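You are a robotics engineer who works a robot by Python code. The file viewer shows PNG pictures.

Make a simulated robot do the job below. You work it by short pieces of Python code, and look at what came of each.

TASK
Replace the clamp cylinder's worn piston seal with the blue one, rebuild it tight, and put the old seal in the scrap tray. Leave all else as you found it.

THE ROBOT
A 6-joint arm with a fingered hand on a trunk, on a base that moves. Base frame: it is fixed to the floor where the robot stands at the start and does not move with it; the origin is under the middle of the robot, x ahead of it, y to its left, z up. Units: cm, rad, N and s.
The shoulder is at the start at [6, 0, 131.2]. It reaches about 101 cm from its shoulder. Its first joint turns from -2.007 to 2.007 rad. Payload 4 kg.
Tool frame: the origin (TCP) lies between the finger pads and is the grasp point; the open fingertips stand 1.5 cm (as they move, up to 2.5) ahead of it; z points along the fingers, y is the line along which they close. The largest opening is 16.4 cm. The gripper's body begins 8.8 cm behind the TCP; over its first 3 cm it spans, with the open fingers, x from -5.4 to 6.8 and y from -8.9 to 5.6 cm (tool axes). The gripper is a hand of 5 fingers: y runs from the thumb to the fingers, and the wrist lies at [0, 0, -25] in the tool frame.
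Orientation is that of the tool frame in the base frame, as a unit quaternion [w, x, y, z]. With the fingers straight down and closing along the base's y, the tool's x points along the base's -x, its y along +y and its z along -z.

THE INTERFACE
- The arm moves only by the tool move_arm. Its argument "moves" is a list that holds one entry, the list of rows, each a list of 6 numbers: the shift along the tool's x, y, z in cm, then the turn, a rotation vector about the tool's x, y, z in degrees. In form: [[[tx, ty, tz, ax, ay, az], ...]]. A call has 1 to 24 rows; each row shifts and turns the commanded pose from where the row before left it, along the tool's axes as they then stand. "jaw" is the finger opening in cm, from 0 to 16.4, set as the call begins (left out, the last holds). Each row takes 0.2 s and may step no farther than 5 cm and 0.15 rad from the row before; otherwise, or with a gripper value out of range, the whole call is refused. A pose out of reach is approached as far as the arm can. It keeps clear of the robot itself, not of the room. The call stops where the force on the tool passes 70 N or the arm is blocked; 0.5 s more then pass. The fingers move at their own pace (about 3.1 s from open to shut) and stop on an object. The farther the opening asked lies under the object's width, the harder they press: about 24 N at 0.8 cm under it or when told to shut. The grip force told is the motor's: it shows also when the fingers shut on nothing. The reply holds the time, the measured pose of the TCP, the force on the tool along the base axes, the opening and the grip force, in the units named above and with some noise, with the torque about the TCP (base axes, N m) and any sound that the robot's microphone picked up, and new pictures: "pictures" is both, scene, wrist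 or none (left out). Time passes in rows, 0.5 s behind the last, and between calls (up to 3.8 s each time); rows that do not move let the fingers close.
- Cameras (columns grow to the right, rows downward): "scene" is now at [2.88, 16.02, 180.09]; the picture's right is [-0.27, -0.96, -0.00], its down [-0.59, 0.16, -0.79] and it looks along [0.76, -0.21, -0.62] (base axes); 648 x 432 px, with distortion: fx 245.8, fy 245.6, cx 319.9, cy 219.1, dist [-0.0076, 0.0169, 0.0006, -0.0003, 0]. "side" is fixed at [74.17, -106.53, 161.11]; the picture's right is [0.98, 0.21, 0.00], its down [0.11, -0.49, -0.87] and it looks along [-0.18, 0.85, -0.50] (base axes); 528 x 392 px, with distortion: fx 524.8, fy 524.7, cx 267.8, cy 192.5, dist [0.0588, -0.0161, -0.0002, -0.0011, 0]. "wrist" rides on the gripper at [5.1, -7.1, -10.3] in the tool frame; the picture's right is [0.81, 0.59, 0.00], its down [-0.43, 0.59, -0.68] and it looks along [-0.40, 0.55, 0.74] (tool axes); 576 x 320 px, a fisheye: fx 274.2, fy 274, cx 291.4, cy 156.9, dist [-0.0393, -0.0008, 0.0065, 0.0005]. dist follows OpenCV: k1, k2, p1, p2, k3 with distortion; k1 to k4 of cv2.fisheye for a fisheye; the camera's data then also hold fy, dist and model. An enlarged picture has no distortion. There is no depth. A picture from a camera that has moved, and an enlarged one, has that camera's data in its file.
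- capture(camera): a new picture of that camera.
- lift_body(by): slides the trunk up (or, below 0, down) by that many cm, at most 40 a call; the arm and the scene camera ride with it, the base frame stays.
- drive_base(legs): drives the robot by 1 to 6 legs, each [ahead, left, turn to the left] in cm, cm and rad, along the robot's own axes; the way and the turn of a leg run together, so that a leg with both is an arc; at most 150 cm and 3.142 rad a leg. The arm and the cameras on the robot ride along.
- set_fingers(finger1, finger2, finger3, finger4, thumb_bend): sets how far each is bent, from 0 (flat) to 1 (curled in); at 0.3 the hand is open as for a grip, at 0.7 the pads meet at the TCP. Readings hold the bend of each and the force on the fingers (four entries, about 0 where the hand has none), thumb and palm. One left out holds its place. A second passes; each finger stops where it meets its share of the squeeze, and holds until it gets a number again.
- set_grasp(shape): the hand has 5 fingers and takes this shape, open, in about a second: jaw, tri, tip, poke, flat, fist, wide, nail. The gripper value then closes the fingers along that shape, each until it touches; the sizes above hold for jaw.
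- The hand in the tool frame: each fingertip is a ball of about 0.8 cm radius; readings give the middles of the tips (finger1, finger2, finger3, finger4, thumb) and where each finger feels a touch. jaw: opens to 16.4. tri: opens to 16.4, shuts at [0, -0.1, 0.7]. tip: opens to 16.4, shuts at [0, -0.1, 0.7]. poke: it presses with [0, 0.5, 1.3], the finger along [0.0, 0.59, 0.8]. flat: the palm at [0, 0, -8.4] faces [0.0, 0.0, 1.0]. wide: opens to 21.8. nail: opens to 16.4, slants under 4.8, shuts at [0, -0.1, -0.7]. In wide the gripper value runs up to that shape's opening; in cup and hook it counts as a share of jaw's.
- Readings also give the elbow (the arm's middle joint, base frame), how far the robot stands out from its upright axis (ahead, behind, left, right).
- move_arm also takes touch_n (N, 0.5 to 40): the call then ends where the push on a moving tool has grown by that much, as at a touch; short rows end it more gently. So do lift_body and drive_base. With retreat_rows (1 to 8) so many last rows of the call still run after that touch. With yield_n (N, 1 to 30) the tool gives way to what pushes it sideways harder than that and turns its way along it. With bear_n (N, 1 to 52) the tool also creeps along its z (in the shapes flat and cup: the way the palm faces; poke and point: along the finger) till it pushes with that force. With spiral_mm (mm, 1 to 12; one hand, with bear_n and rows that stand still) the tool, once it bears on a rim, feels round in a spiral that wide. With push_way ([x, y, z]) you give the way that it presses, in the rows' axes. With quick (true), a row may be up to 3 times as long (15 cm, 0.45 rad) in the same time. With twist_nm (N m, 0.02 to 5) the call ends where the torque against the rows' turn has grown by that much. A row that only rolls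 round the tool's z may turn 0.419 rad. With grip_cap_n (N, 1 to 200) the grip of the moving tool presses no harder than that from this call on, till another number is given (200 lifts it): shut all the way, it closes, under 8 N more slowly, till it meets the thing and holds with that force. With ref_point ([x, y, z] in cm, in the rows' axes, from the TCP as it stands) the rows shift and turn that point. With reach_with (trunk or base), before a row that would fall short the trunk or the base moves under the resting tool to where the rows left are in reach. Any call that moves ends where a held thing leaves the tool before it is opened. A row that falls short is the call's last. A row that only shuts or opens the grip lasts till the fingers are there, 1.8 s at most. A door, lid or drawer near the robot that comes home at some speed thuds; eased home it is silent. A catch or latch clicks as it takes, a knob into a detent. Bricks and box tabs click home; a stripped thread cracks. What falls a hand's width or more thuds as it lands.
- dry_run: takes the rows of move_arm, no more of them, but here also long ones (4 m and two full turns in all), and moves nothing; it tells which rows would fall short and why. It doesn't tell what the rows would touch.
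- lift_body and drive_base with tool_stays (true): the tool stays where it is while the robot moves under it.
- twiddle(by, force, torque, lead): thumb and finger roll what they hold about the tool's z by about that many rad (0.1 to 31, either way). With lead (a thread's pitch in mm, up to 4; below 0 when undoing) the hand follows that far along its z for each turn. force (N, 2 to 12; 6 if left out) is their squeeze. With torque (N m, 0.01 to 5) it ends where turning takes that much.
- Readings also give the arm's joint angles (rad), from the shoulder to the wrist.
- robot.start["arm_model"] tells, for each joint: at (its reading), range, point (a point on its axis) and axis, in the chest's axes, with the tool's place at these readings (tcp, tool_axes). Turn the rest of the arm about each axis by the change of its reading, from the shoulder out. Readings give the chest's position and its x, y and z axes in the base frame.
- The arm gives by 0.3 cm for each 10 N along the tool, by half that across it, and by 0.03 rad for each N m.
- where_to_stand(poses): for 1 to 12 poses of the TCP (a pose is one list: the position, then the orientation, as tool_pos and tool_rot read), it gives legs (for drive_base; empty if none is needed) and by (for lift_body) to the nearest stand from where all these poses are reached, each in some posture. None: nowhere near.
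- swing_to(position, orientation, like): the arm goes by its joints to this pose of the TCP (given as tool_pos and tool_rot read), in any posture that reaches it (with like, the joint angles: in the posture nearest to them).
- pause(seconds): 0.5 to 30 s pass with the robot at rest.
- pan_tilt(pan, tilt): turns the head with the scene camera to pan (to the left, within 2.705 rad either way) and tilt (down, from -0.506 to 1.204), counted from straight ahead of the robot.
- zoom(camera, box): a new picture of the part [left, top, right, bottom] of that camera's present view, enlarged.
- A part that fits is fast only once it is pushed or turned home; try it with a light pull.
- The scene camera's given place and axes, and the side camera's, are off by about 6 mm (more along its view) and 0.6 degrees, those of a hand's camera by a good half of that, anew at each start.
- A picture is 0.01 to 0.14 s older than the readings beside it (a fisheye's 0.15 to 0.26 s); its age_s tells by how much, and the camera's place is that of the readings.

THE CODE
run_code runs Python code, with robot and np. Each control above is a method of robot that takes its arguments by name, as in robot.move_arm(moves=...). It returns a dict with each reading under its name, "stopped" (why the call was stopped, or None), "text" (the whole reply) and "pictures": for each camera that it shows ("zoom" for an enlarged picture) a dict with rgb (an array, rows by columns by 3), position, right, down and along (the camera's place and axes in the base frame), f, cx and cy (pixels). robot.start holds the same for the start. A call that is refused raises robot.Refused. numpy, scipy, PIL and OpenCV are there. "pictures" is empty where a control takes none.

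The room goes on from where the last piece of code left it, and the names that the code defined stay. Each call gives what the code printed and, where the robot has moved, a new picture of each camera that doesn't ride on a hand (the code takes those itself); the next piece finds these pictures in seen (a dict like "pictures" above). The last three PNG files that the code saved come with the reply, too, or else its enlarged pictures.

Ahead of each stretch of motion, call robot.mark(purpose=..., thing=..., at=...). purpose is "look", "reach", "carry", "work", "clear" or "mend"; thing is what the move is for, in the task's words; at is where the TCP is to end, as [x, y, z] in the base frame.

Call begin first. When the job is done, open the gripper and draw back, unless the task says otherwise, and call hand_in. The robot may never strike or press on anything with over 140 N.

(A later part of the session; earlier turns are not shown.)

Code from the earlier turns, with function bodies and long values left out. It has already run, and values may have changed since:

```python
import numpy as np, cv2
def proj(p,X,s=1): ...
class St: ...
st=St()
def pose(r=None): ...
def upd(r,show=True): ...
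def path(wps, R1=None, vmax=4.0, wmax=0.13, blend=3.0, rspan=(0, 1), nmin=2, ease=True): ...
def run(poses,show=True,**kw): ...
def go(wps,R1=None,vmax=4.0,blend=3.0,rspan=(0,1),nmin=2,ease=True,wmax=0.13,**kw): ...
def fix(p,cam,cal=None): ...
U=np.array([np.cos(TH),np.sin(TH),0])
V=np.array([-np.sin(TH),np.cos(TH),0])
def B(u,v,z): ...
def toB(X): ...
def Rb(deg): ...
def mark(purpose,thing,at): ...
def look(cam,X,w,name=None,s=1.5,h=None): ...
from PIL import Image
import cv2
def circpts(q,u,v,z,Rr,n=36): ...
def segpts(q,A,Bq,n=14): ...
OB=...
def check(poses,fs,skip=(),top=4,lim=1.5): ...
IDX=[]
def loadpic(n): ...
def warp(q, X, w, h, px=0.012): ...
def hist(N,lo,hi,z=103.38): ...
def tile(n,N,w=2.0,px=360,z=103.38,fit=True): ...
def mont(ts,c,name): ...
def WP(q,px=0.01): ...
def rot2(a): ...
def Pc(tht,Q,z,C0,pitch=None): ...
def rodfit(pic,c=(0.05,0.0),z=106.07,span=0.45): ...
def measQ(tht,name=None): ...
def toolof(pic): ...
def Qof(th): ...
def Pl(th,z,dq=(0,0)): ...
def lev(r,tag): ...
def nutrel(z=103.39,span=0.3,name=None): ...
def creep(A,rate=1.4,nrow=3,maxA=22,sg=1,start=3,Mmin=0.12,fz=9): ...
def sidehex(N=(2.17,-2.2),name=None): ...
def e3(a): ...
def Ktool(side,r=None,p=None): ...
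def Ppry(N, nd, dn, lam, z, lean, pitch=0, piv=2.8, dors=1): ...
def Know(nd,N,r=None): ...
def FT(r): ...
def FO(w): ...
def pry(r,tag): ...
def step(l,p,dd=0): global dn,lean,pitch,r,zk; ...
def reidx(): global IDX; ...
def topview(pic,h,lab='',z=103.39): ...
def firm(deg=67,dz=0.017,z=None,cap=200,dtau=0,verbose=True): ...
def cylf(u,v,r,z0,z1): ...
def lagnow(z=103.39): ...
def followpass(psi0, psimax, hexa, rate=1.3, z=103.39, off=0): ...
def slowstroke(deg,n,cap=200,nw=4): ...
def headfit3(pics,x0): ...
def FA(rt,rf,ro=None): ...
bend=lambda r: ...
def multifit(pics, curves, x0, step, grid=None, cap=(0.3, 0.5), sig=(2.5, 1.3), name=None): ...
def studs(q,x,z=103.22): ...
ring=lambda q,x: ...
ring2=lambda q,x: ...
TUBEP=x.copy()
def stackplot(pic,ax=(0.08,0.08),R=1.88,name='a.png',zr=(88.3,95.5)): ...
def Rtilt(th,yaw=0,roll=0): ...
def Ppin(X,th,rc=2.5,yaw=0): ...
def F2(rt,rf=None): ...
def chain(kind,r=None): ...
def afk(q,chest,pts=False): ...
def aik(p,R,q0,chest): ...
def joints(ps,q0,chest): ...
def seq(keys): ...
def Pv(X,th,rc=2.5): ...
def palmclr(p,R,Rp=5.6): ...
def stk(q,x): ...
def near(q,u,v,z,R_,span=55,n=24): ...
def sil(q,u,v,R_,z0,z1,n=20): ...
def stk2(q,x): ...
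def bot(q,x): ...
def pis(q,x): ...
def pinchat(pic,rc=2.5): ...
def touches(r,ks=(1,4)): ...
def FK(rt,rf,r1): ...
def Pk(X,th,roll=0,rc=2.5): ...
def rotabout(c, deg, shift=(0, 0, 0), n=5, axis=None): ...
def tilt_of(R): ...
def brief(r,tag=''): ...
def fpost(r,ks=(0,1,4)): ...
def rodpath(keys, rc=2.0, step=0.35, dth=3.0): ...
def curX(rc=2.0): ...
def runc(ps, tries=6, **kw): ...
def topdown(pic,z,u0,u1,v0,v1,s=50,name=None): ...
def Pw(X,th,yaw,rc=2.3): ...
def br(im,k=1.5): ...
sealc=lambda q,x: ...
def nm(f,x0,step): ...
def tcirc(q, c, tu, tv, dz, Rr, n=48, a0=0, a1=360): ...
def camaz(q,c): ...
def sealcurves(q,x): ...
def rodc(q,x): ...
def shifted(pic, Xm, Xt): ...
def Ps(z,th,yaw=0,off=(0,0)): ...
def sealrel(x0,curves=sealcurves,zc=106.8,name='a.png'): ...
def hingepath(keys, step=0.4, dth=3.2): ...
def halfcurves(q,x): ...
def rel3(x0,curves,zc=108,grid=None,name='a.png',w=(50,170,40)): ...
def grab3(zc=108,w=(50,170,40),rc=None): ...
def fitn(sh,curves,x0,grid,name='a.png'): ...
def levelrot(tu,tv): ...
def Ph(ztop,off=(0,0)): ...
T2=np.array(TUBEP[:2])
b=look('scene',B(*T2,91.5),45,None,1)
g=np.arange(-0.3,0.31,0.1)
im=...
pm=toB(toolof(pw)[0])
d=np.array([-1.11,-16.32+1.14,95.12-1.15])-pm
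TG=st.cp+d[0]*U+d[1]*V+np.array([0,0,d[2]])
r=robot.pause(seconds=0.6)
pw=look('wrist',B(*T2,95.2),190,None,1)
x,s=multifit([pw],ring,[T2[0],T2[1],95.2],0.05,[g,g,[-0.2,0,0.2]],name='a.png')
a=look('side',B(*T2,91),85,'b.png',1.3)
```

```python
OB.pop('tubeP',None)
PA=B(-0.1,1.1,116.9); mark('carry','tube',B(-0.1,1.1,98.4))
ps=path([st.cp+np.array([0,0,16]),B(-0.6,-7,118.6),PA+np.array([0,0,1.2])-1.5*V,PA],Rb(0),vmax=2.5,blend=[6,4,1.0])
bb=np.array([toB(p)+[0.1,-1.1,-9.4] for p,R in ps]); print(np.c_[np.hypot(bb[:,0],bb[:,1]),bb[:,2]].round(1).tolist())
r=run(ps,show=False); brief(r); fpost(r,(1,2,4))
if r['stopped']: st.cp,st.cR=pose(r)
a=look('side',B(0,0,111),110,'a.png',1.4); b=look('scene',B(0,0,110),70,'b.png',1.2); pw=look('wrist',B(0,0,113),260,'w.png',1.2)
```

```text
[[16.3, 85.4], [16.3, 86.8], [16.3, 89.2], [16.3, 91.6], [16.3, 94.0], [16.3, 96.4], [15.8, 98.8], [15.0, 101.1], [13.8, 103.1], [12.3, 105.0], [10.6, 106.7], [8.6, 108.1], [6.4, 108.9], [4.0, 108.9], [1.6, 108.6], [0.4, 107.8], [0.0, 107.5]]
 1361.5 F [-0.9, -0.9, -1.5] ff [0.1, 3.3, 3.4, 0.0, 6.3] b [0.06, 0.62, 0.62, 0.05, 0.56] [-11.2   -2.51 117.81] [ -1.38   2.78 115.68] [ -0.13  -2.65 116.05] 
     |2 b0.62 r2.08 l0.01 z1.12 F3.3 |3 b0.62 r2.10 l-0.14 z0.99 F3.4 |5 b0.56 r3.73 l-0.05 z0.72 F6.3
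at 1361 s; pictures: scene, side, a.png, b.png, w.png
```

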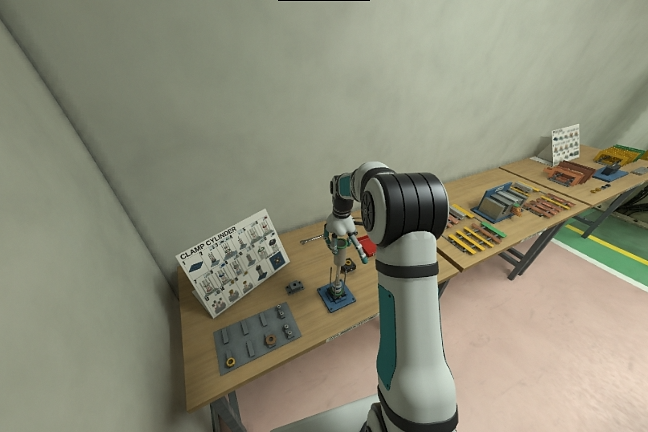

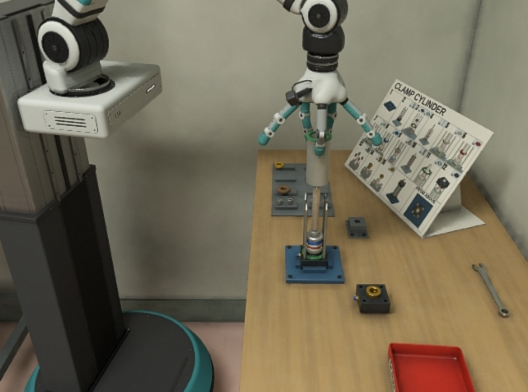

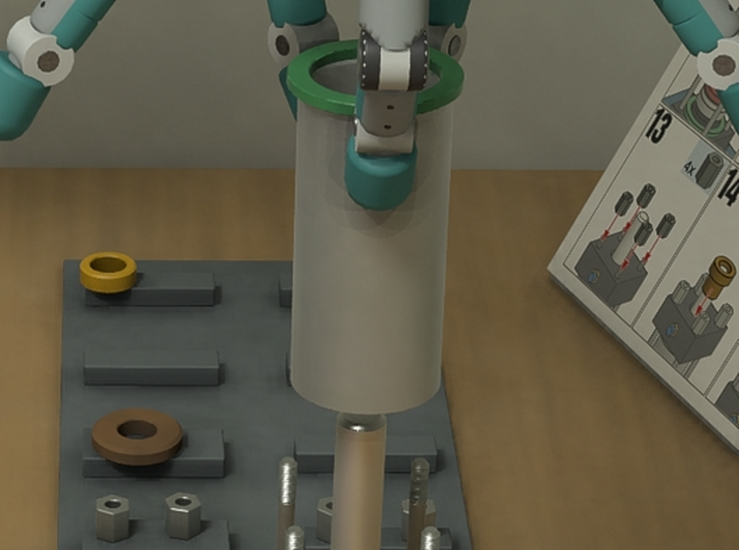

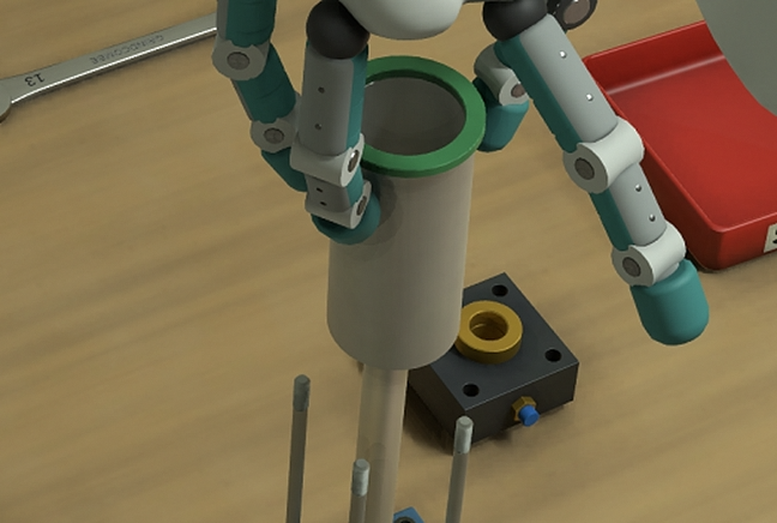

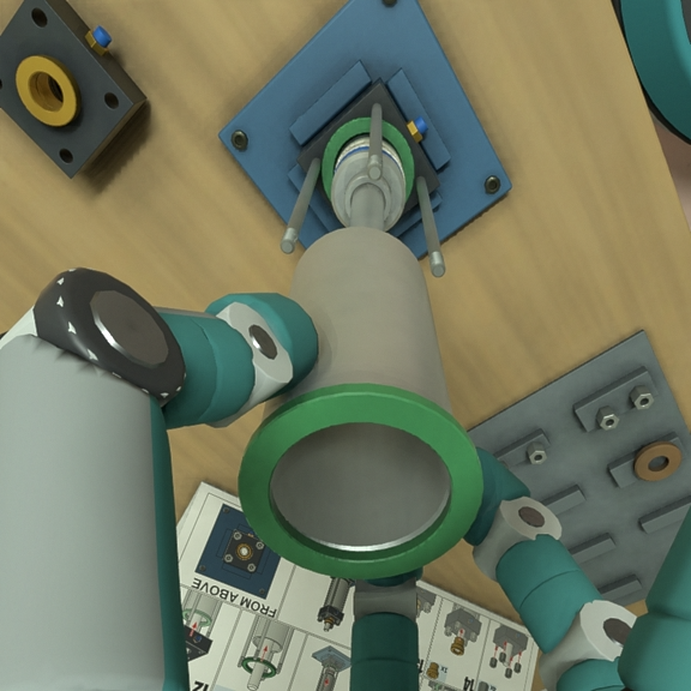

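```python
def axisn(tu,tv): n=np.array([np.tan(np.radians(tu)),np.tan(np.radians(tv)),1.0]); return n/np.linalg.norm(n)
def tsil(q,c,tu,tv,R_,d0,d1,n=16):
    nrm=axisn(tu,tv); cam=toB(q['position'])-np.array(c); cp=cam-nrm*(cam@nrm); d=np.linalg.norm(cp); e1=cp/d; e2=np.cross(nrm,e1); al=np.arccos(R_/d); L=[]
    for s in (1,-1):
        o=np.array(c)+R_*(np.cos(al)*e1+s*np.sin(al)*e2); L.append(segpts(q,o+d0*nrm,o+d1*nrm,n))
    return L
def tubecurves(q,x):
    c=x[:3]; az=camaz(q,c)     # c: centre of the bottom end
    return [tcirc(q,c,x[3],x[4],0.03,2.25,24,az-75,az+75)]+tsil(q,c,x[3],x[4],2.25,0.3,6.5,20)
def ringcurves(q,x):
    return [tcirc(q,x[:3],x[3],x[4],0,2.62,60),tcirc(q,x[:3],x[3],x[4],0,2.07,50)]
def tiecurves(q,x,z0=96,z1=102.0):
    L=[]; c,s=np.cos(np.radians(x[2])),np.sin(np.radians(x[2]))
    for su in (1,-1):
        for sv in (1,-1):
            u,v=x[0]+2.16*(c*su-s*sv),x[1]+2.16*(s*su+c*sv); L+=sil(q,u,v,0.3,z0,z1,8)+[circpts(q,u,v,103.17,0.24,10)[:2]]
    return L
a=look('side',B(0,0,107),110,None,1,h=130); b=look('scene',B(0,0,108),62,None,1,h=62)
g=np.arange(-0.3,0.31,0.1); TIE={}
for p in (a,b,pw):
    x,s=multifit([p],tiecurves,[0,0,0],[0.04,0.04,0.5],[g,g,[-2,0,2]]); TIE[p['cam']]=x; print(p['cam'],x,s)
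sh=[shifted(p,(*TIE[p['cam']][:2],103.2),(0,0,103.2)) for p in (a,b,pw)]
xt=fitn(sh,tubecurves,[0,0.4,107.4,0,0],[g*2,g*2,[-0.3,0,0.3],[0],[-3,0,3]])
xr=fitn(sh,lambda q,x:ringcurves(q,[*x,xt[3],xt[4]]),xt[:3]+10.35*axisn(xt[3],xt[4]),[g,g,g],'b.png'); print('ring - tube axis',xr-(xt[:3]+10.35*axisn(xt[3],xt[4])))
```

```text
side [-0.131 -0.342 -0.556] 0.413
scene [-0.009  0.08  -1.416] 0.39
wrist [-0.059 -0.182  0.018] 0.337
[ -0.043  -0.213 107.463   0.484   6.759] 0.338
[ -0.211   0.203 118.054] 0.301
ring - tube axis [-0.255 -0.802  0.313]
at 1361 s; pictures: a.png, b.png
```

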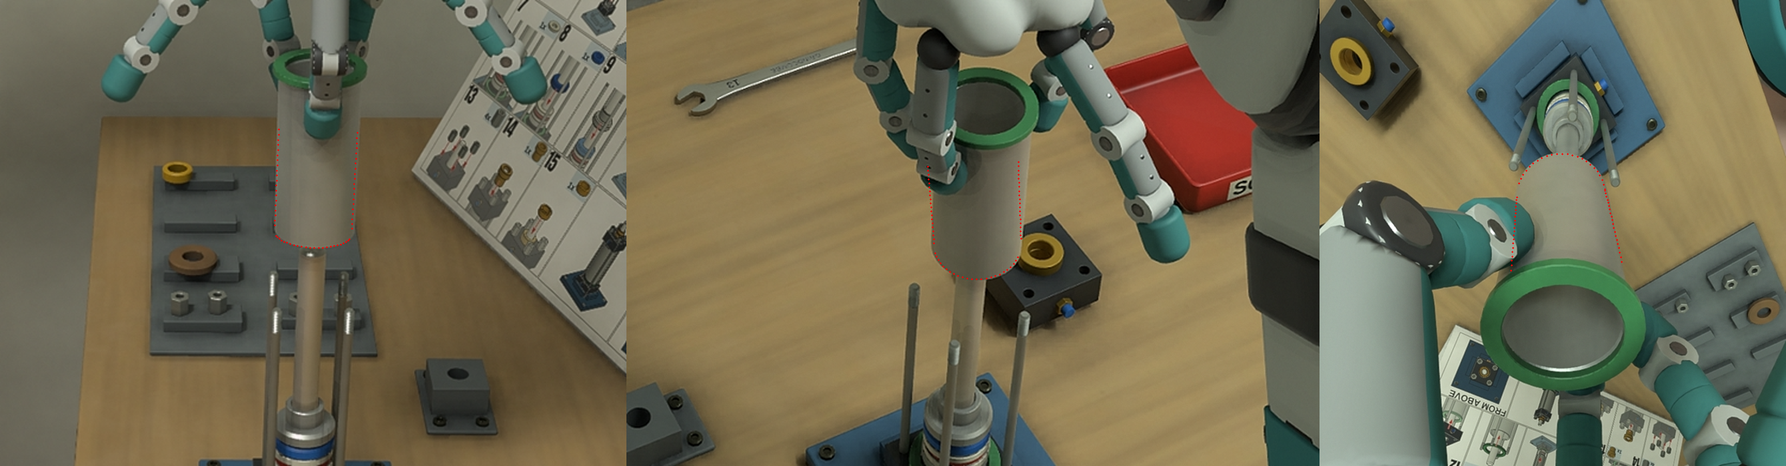

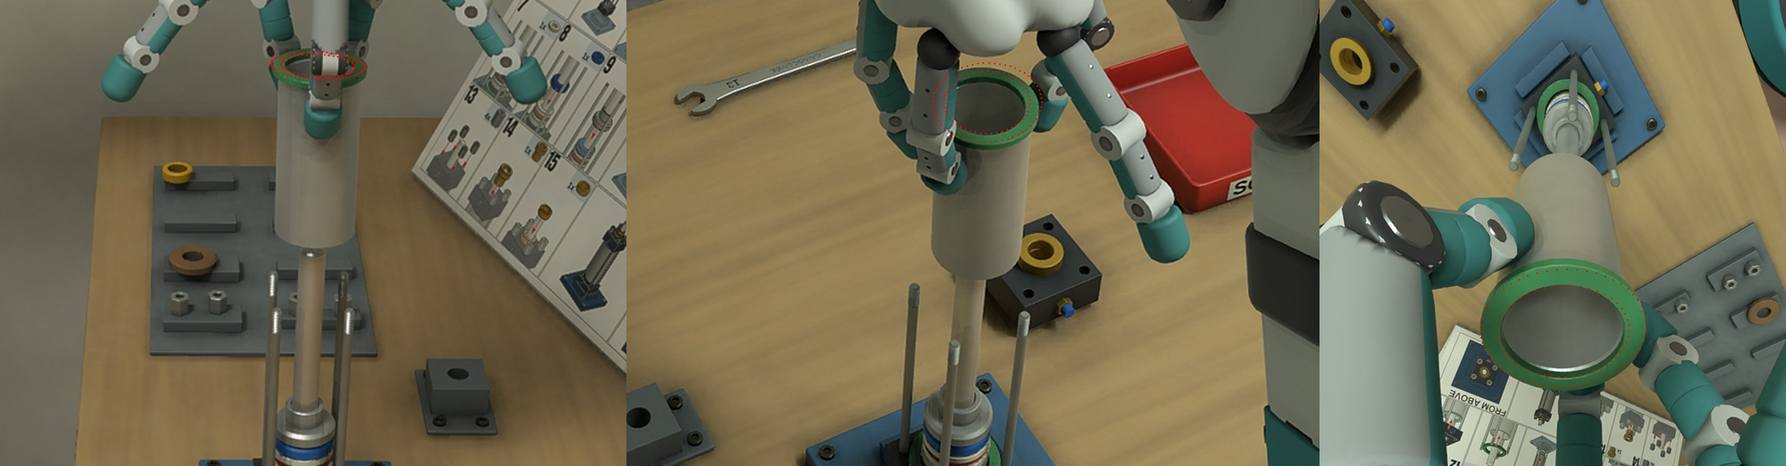

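```python
def tubeall(q,x): return tubecurves(q,x)+ringcurves(q,[*(np.array(x[:3])+10.35*axisn(x[3],x[4])),x[3],x[4]])
xti=fitn([a,b,pw],tiecurves,[0,0,0],[g,g,[-2,0,2]],None)
def t2(q,y):  # y: bottom u,v,z, top u,v
    return tubeall(q,[y[0],y[1],y[2],np.degrees(np.arctan((y[3]-y[0])/10.35)),np.degrees(np.arctan((y[4]-y[1])/10.35))])
for pics in ([a,b],[a,b,pw]):
    y,s=multifit(pics,t2,[0,-0.2,107.4,0,0.1],0.06,[[-0.15,0,0.15],[-0.4,-0.2,0,0.2],[-0.2,0,0.2],[-0.2,0,0.2],[-0.2,0,0.2]],name='a.png'); print(y,s)
im=Image.open('a.png'); im.resize((im.width*4//5,im.height*4//5),Image.LANCZOS).save('a.png'); print(toB(toolof(pw)[0]),toB(st.cp))
```

```text
[-0.031 -0.077 -0.034] 0.354
[ -0.067  -0.037 107.418  -0.147   0.333] 0.371
[ -0.085  -0.015 107.387  -0.078   0.279] 0.339
[ -0.155   0.997 116.752] [ -0.1   1.1 116.9]
at 1361 s; pictures: none, as the robot has not moved
```

```python
im=Image.open('a.png'); print(im.size); im.resize((1800,im.height*1800//im.width),Image.LANCZOS).save('b.png')
```

```text
(2144, 560)
at 1361 s; pictures: b.png
```

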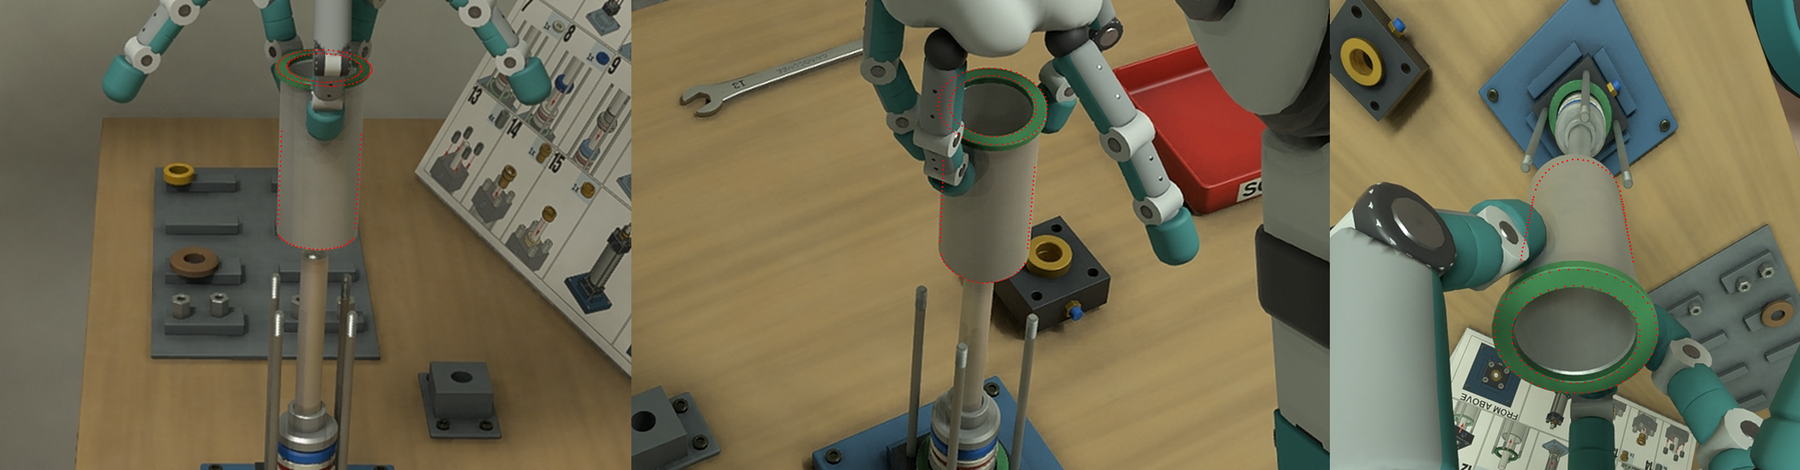

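```python
cB=st.cR.T@(B(-0.075,-0.025,107.4)-st.cp); RTU=levelrot(-0.2,1.8)@st.cR
def Pt(zb,off=(-0.03,-0.06)): return B(off[0],off[1],zb)-RTU@cB,RTU
print(toB(Pt(88.9)[0])); check([Pt(z) for z in (95,93,91,88.9)],FA(3.73,2.1),skip=('rod','collar','stack'),top=5); print(palmclr(*Pt(88.9)))
r=run(path([Pt(105.5)[0]],RTU,vmax=0.8,ease=False)+[],show=False); brief(r)
r=run(path([Pt(94.8)[0]],RTU,vmax=0.5,ease=False),show=False,touch_n=2.5); brief(r); fpost(r,(1,2,4))
if r['stopped']: st.cp=pose(r)[0]
a=look('side',B(0,0,98),90,None,1,h=110); b=look('scene',B(0,0,98),56,None,1,h=56); pw=look('wrist',B(0,0,101),260,None,1.2)
xti=fitn([a,b,pw],tiecurves,[0,0,0],[g,g,[-2,0,2]],None)
for pics in ([a,b],[a,b,pw]):
    y,s=multifit(pics,t2,[0,-0.05,94.8,0,-0.05],0.06,[[-0.15,0,0.15],[-0.2,0,0.2],[-0.2,0,0.2],[-0.2,0,0.2],[-0.2,0,0.2]],name='a.png'); print(y,s)
def shrink(n='a.png',w=1900):
    im=Image.open(n)
    if im.width>w: im.resize((w,im.height*w//im.width),Image.LANCZOS).save(n)
shrink()
```

```text
[-0.022  0.766 98.431]
  clear: [('tie-1+1', -0.31, 'f2', 3), ('tie+1+1', -0.15, 'f3', 1), ('tie-1-1', 1.11, 'f5', 3), ('tie+1-1', 1.3, 'f5', 1)]
[0.72 3.64 3.66]
 1362.4 F [0.4, 0.0, -1.6] ff [0.1, 3.4, 3.2, 0.0, 6.1] b [0.06, 0.62, 0.62, 0.05, 0.56] [-10.98  -2.91 115.92] [ -1.15   2.41 113.89] [  0.08  -3.02 114.12] 
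 1367.2 F [0.8, 0.5, -1.8] ff [0.0, 3.8, 3.5, 0.0, 6.0] b [0.06, 0.62, 0.62, 0.05, 0.56] [-11.03  -2.92 105.09] [ -1.13   2.32 103.09] [  0.04  -3.06 103.29] 
     |2 b0.62 r1.99 l0.03 z1.08 F3.8 |3 b0.62 r2.10 l-0.14 z0.99 F3.5 |5 b0.56 r3.73 l-0.05 z0.72 F6.0
[-0.072  0.03   0.137] 0.3
[-0.125 -0.053 94.687 -0.026 -0.154] 0.385
[-0.101 -0.36  94.805 -0.087 -0.07 ] 0.36
at 1367 s; pictures: scene, side, a.png
```

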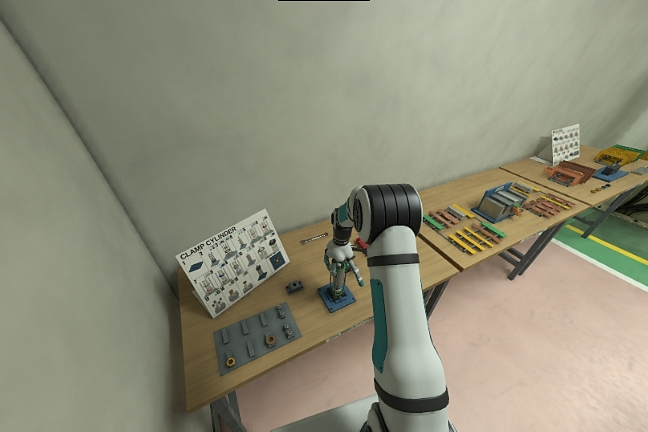

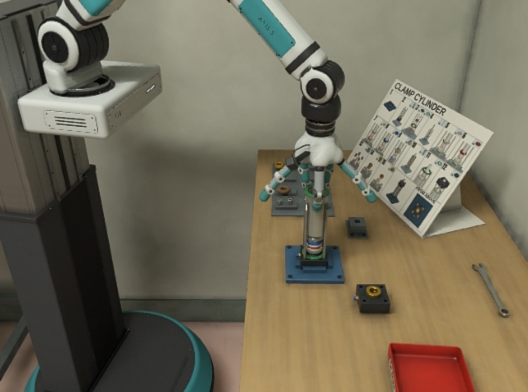

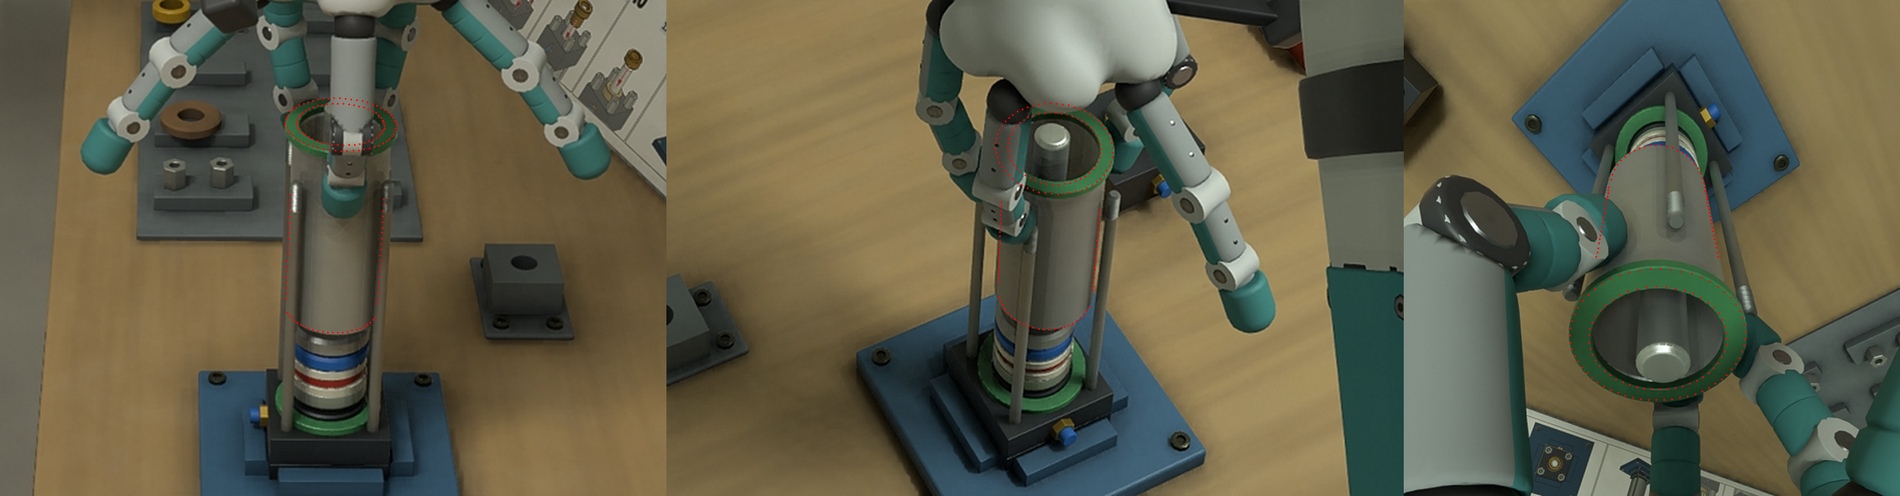

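```python
OFF=(0.01,0.03)
r=run(path([Pt(94.4,OFF)[0],Pt(92.3,OFF)[0]],RTU,vmax=0.22,ease=False,blend=0.2),show=False,touch_n=3.0); brief(r); fpost(r,(1,2,4)); touches(r,(1,2,4))
if r['stopped']: st.cp=pose(r)[0]
a=look('side',B(0,0,97),80,'a.png',1.3,h=95); b=look('scene',B(0,0,97),50,'b.png',1.2,h=50); pw=look('wrist',B(0,0,101),260,'w.png',1.2)
```

```text
1369.9 F [1.2, 2.3, -1.4] ff [0.0, 4.0, 3.6, 0.0, 5.7] b [0.06, 0.62, 0.62, 0.05, 0.56] [-11.11  -2.78 102.49] [ -1.28   2.56 100.49] [ -0.04  -2.92 100.71] 
     |2 b0.62 r2.12 l0.03 z1.12 F4.0 |3 b0.62 r2.10 l-0.14 z0.99 F3.6 |5 b0.56 r3.73 l-0.05 z0.72 F5.7
     |2: F4.0 tip[ -1.28   2.56 100.49] c[ -1.05   2.03 100.57] |3: F3.6 tip[  1.06   2.59 100.62] c[  0.76   2.03 100.5 ] |5: F5.7 tip[ -0.04  -2.92 100.71] c[ -0.08  -2.46 100.76]
at 1370 s; pictures: scene, side, a.png, b.png, w.png
```

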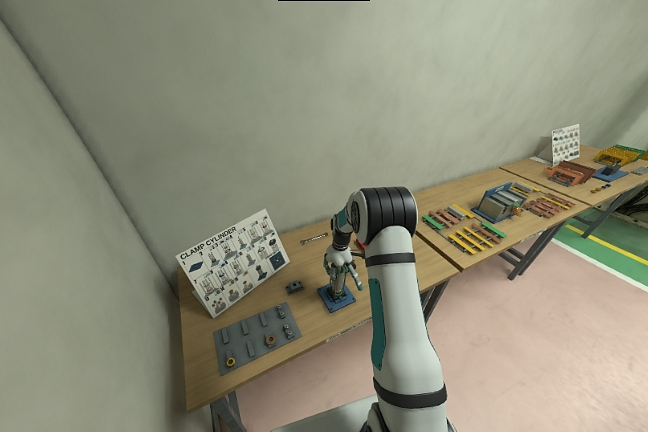

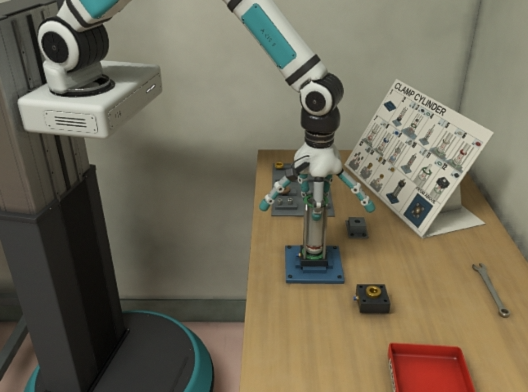

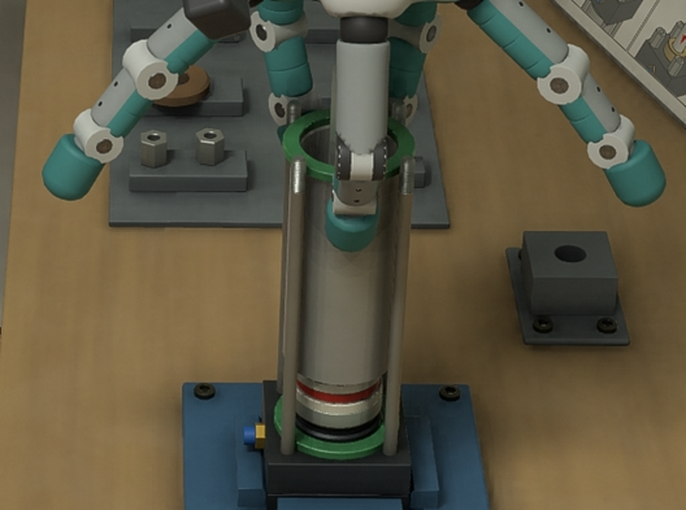

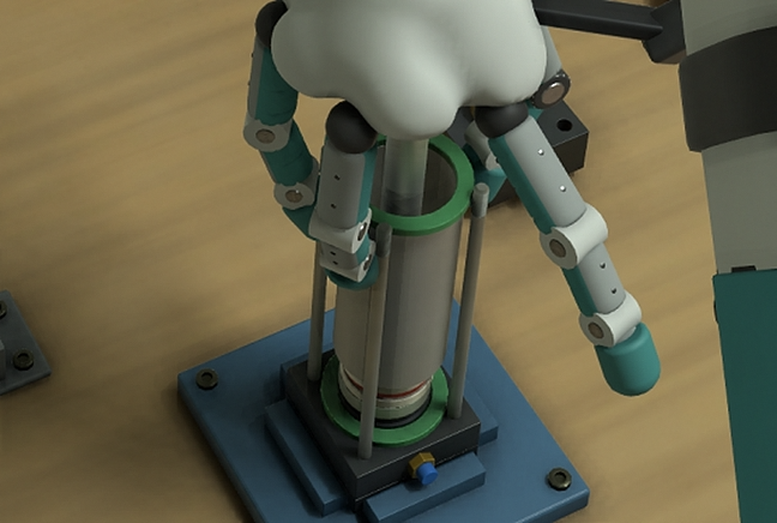

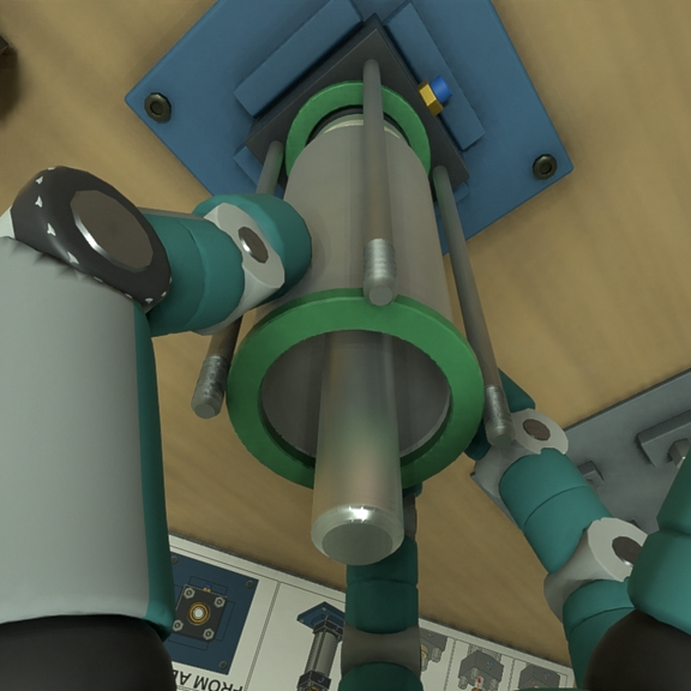

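```python
OFF=(0.02,0.1)
r=run(path([Pt(91.5,OFF)[0],Pt(88.75,OFF)[0]],RTU,vmax=0.25,ease=False,blend=0.2),show=False,touch_n=4.5); brief(r); fpost(r,(1,2,4)); touches(r,(1,2,4)); print(toB(pose(r)[0]))
if r['stopped']: st.cp=pose(r)[0]
a=look('side',B(0,0,93),70,'a.png',1.3,h=85); b=look('scene',B(0,0,93),44,'b.png',1.2,h=44); pw=look('wrist',B(0,0,97),260,'w.png',1.2)
for pics in ([a,b],[a,b,pw]):
    y,s=multifit(pics,t2,[0,-0.05,89.0,0,-0.05],0.06,[[-0.15,0,0.15],[-0.2,0,0.2],[-0.2,0,0.2,0.4],[-0.2,0,0.2],[-0.2,0,0.2]]); print(y,s)
```

```text
1373.5 F [0.1, 2.0, 0.1] ff [0.0, 1.4, 0.7, 0.1, 0.1] b [0.06, 0.64, 0.65, 0.05, 0.54] [-11.11  -2.63  99.39] [-1.06  2.4  97.57] [-0.07 -3.28 97.62] stopped in row 15: the force on the tool changed by as much as was asked; the commanded pose now lies on the row's line, as far along as the tool got
     |2 b0.64 r1.73 l0.03 z0.88 F1.4 |3 b0.65 r1.64 l-0.01 z0.94 F0.7 |5 b0.54 r4.25 l-0.03 z0.67 F0.1
     |2: F1.4 tip[-1.06  2.4  97.57] c[-1.23  2.04 97.75] |3: F0.7 tip[ 0.89  2.31 97.51] c[ 0.78  2.03 97.6 ] |5: F0.1 tip[-0.07 -3.28 97.62]
[-0.077  0.954 98.41 ]
[-0.187 -0.144 89.1   -0.073 -0.211] 0.349
[-0.057 -0.237 89.068 -0.018 -0.287] 0.323
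at 1374 s; pictures: scene, side, a.png, b.png, w.png
```

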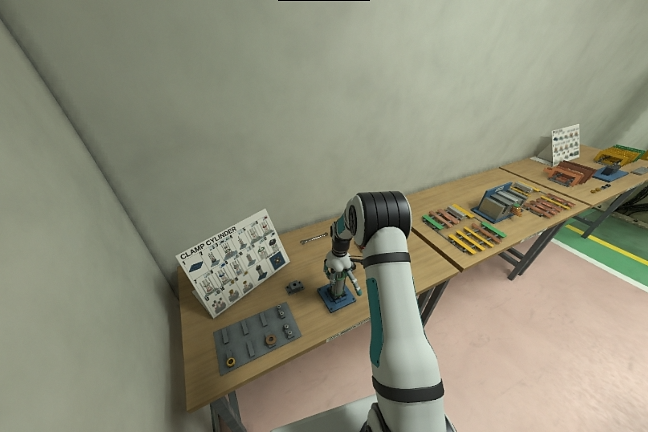

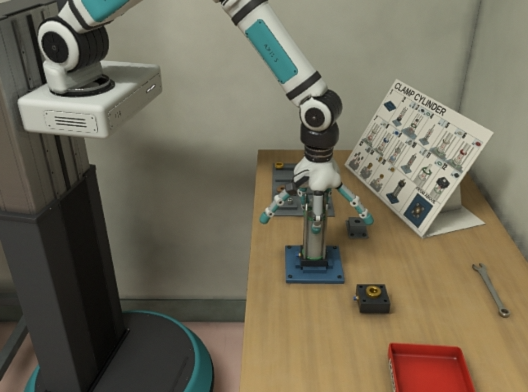

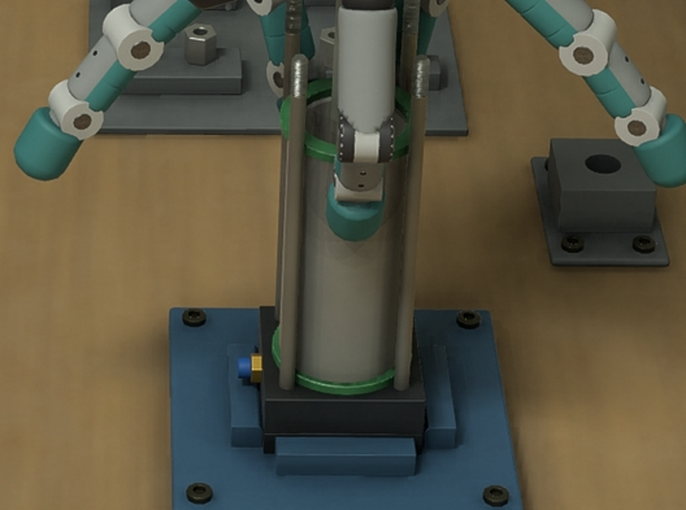

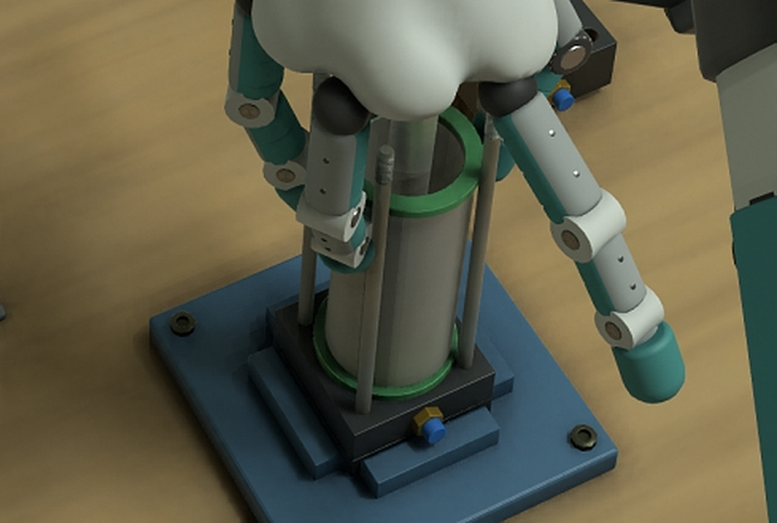

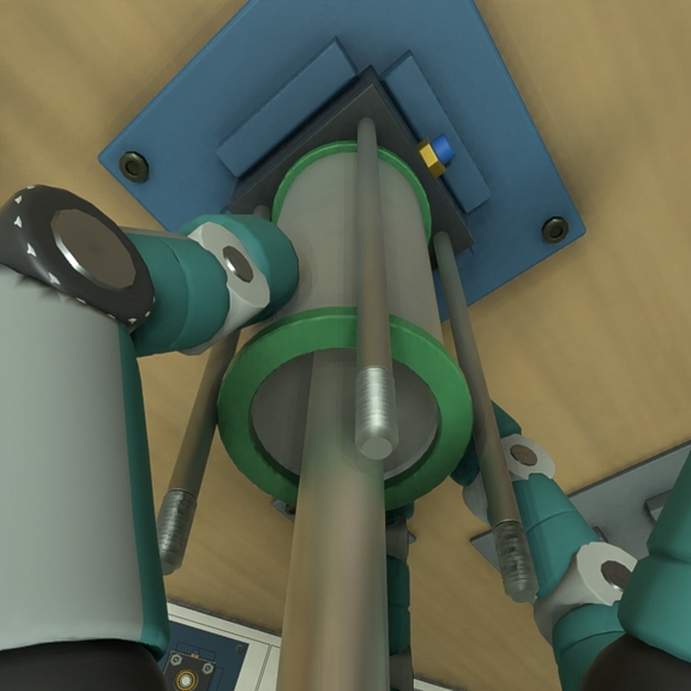

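```python
mark('clear','tube',st.cp+np.array([0,0,10]))
r=robot.set_fingers(finger2=bend(2.45),finger3=bend(2.45),thumb_bend=bend(5.6)); upd(r,False); brief(r); fpost(r,(1,2,4))
p1=B(0.0,1.55,99.0); p2=B(0.0,1.6,108.3)
r=run(path([p1,p2],Rb(0),vmax=0.5,ease=False,blend=0.3,rspan=(0,0.3))[:12],show=False,touch_n=3.0); brief(r); touches(r,(1,2,4))
if r['stopped']: st.cp,st.cR=pose(r)
else: r=go([p2],Rb(0),vmax=2.0,show=False); brief(r)
a=look('side',B(0,0,95),70,'a.png',1.3,h=90); b=look('scene',B(0,0,95),44,'b.png',1.2,h=48); pw=look('wrist',B(0,0,97),220,'w.png',1.2)
xti=fitn([a,b,pw],tiecurves,[0,0,0],[g,g,[-2,0,2]],None)
for pics in ([a,b],[a,b,pw]):
    y,s=multifit(pics,t2,[0,-0.05,89.0,0,-0.05],0.06,[[-0.15,0,0.15],[-0.2,0,0.2],[-0.2,0,0.2,0.4],[-0.2,0,0.2],[-0.2,0,0.2]]); print(y,s)
reidx(); print([(e[0],e[1],np.round(e[2]['position'],1).tolist()) for e in IDX if e[1]=='wrist' and 430<IDX.index(e)<472][:30])
```

```text
1374.8 F [-0.3, 2.5, 0.2] ff [0.0, 1.4, 1.3, 0.0, 0.0] b [0.06, 0.62, 0.63, 0.05, 0.46] [-11.12  -2.62  99.42] [-1.38  2.72 97.44] [-0.14 -4.69 97.63] 
     |2 b0.62 r2.16 l-0.04 z1.05 F1.4 |3 b0.63 r2.00 l0.01 z1.06 F1.3 |5 b0.46 r5.68 l0.03 z0.65 F0.0
 1377.6 F [-0.2, 0.5, 0.3] ff [0.1, 0.1, 0.1, 0.0, 0.1] b [0.06, 0.62, 0.62, 0.05, 0.46] [-11.07  -2.25 105.  ] [ -1.44   3.36 103.24] [ -0.09  -4.38 103.3 ] 
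 1378.7 F [0.2, -0.7, 0.5] ff [0.0, 0.1, 0.1, 0.1, 0.1] b [0.06, 0.62, 0.62, 0.05, 0.46] [-11.06  -2.13 109.41] [ -1.42   3.48 107.65] [ -0.08  -4.26 107.71] 
Traceback (most recent call last):
  File "code396", line 7, in <module>
    a=look('side',B(0,0,95),70,'a.png',1.3,h=90); b=look('scene',B(0,0,95),44,'b.png',1.2,h=48); pw=look('wrist',B(0,0,97),220,'w.png',1.2)
                                                                                                    ~~~~^^^^^^^^^^^^^^^^^^^^^^^^^^^^^^^^^^^
  File "code14", line 18, in look
    def look(cam,X,w,name=None,s=1.5,h=None): return Z(cam,boxat(cam,X,w,h),name,s)
                                                     ~^^^^^^^^^^^^^^^^^^^^^^^^^^^^^
  File "code24", line 5, in Z
    p=_Z(cam,box,name,scale); p['cam']=cam; p['s']=scale; LAST[cam]=p; return p
  File "code2", line 3, in Z
    r=robot.zoom(camera=cam,box=box); p=r['pictures']['zoom']
Refused: -22 is not a number from 0 to 320
at 1379 s; pictures: scene, side, a.png, b.png
```

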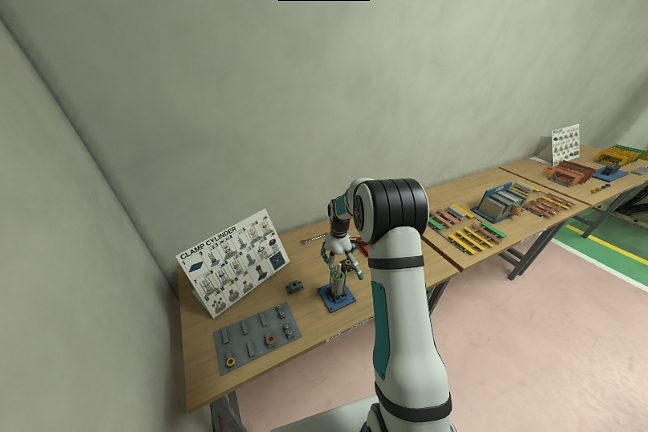

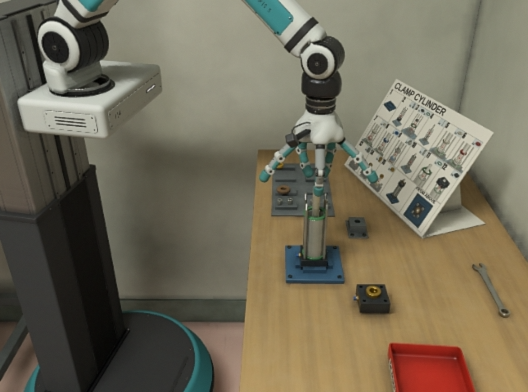

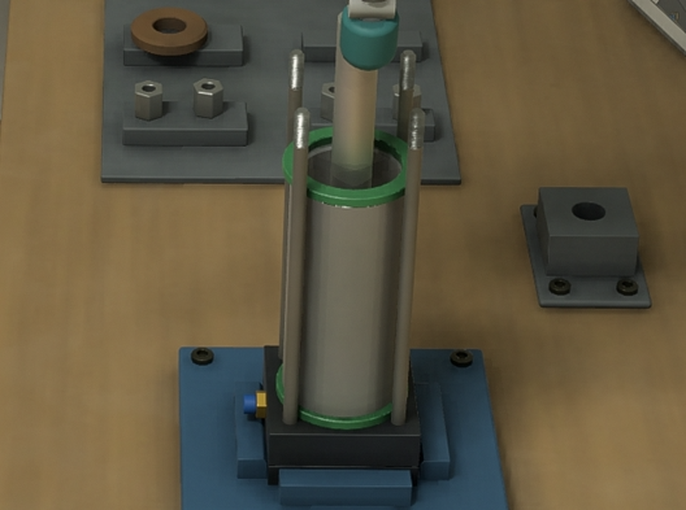

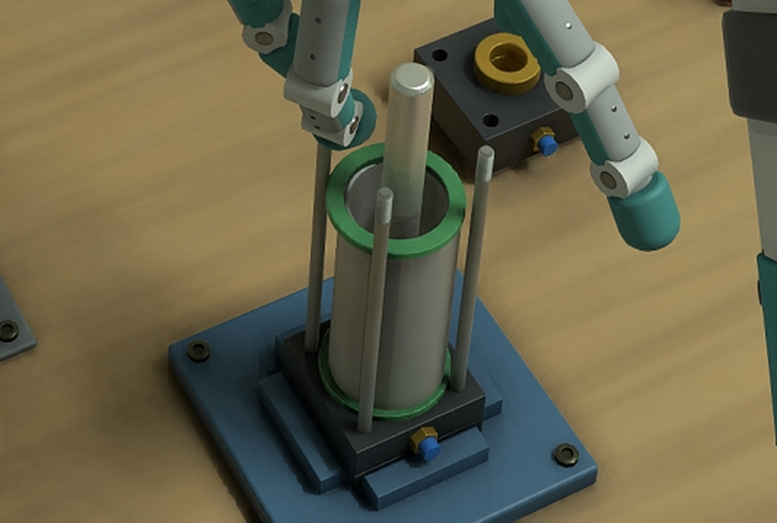

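```python
def boxat(cam,X,w,h=None):
    full=robot.capture(camera=cam)['pictures'][cam]; q=fix(full,cam); uv=proj(q,X); H,Wd=full['rgb'].shape[:2]
    h=h or (w*H/Wd if cam!='wrist' else w)
    w=min(w,Wd); h=min(h,H); x0=int(np.clip(uv[0]-w/2,0,Wd-w)); y0=int(np.clip(uv[1]-h/2,0,H-h)); return [x0,y0,int(x0+w),int(y0+h)]
pw=look('wrist',B(0,0,98),170,'w.png',1.2)
xti=fitn([a,b,pw],tiecurves,[0,0,0],[g,g,[-2,0,2]],None)
for pics in ([a,b],[a,b,pw]):
    y,s=multifit(pics,t2,[0,-0.05,89.0,0,-0.05],0.06,[[-0.15,0,0.15],[-0.2,0,0.2],[-0.2,0,0.2,0.4],[-0.2,0,0.2],[-0.2,0,0.2]]); print(y,s)
reidx(); ims=[]
for e in IDX[405:441]:
    p=loadpic(e[0]); im=np.ascontiguousarray(np.array(Image.fromarray(p['rgb']).resize((200,175)))); cv2.putText(im,f'{e[0]} {e[1]}',(3,14),0,0.5,(255,255,0),1); ims.append(im)
Image.fromarray(np.vstack([np.hstack(ims[i:i+9]) for i in range(0,36,9)])).save('a.png')
```

```text
[-0.063 -0.05   0.065] 0.354
[-0.193 -0.1   89.117 -0.109  0.131] 0.399
[-0.21  -0.198 89.104 -0.064  0.152] 0.351
at 1379 s; pictures: w.png, a.png
```

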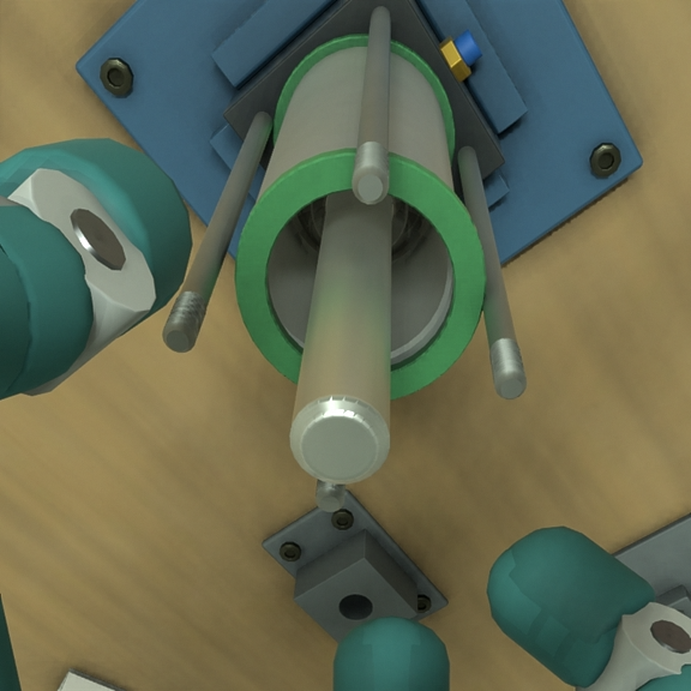

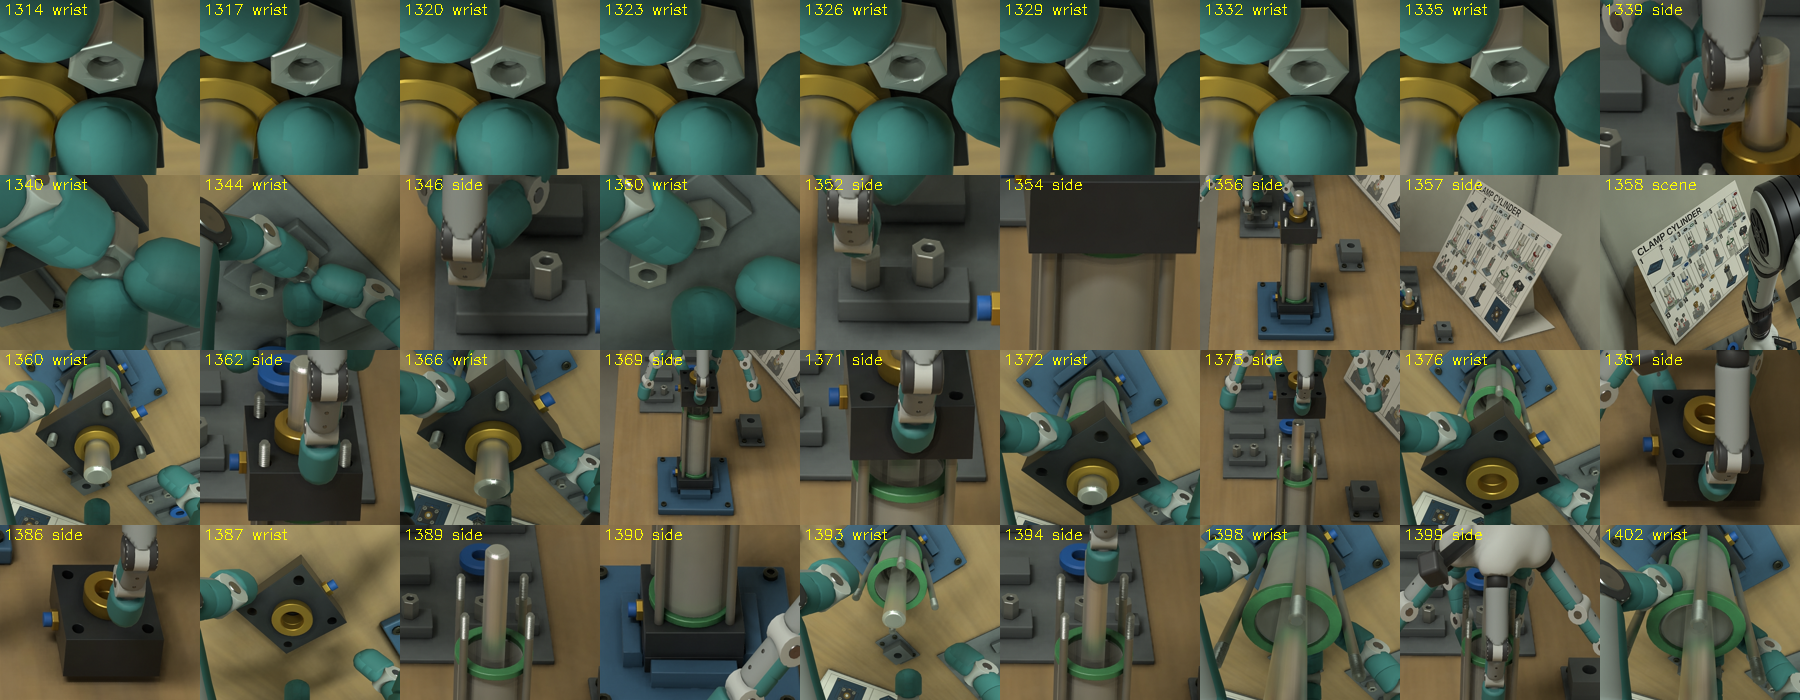

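```python
o1=loadpic(1389); o2=loadpic(1390); o3=loadpic(1393)
n1=look('side',B(0,0,100.5),45,None,1,h=45); n2=look('side',B(0,0,89),45,None,1,h=40)
A=np.hstack([warp(o1,[0,0,100.3],7,6,0.014),warp(n1,[0,0,100.3],7,6,0.014),warp(o2,[0,0,89],7,6,0.014)[:, :450],warp(n2,[0,0,89],7,6,0.014)[:, :450]]); Image.fromarray(A).save('a.png')
Bm=np.hstack([topdown(o3,99.3,-3.6,3.6,-3.6,3.6,100),topdown(pw,99.3,-3.6,3.6,-3.6,3.6,100)]); Image.fromarray(Bm).save('b.png')
```

```text
at 1379 s; pictures: a.png, b.png
```

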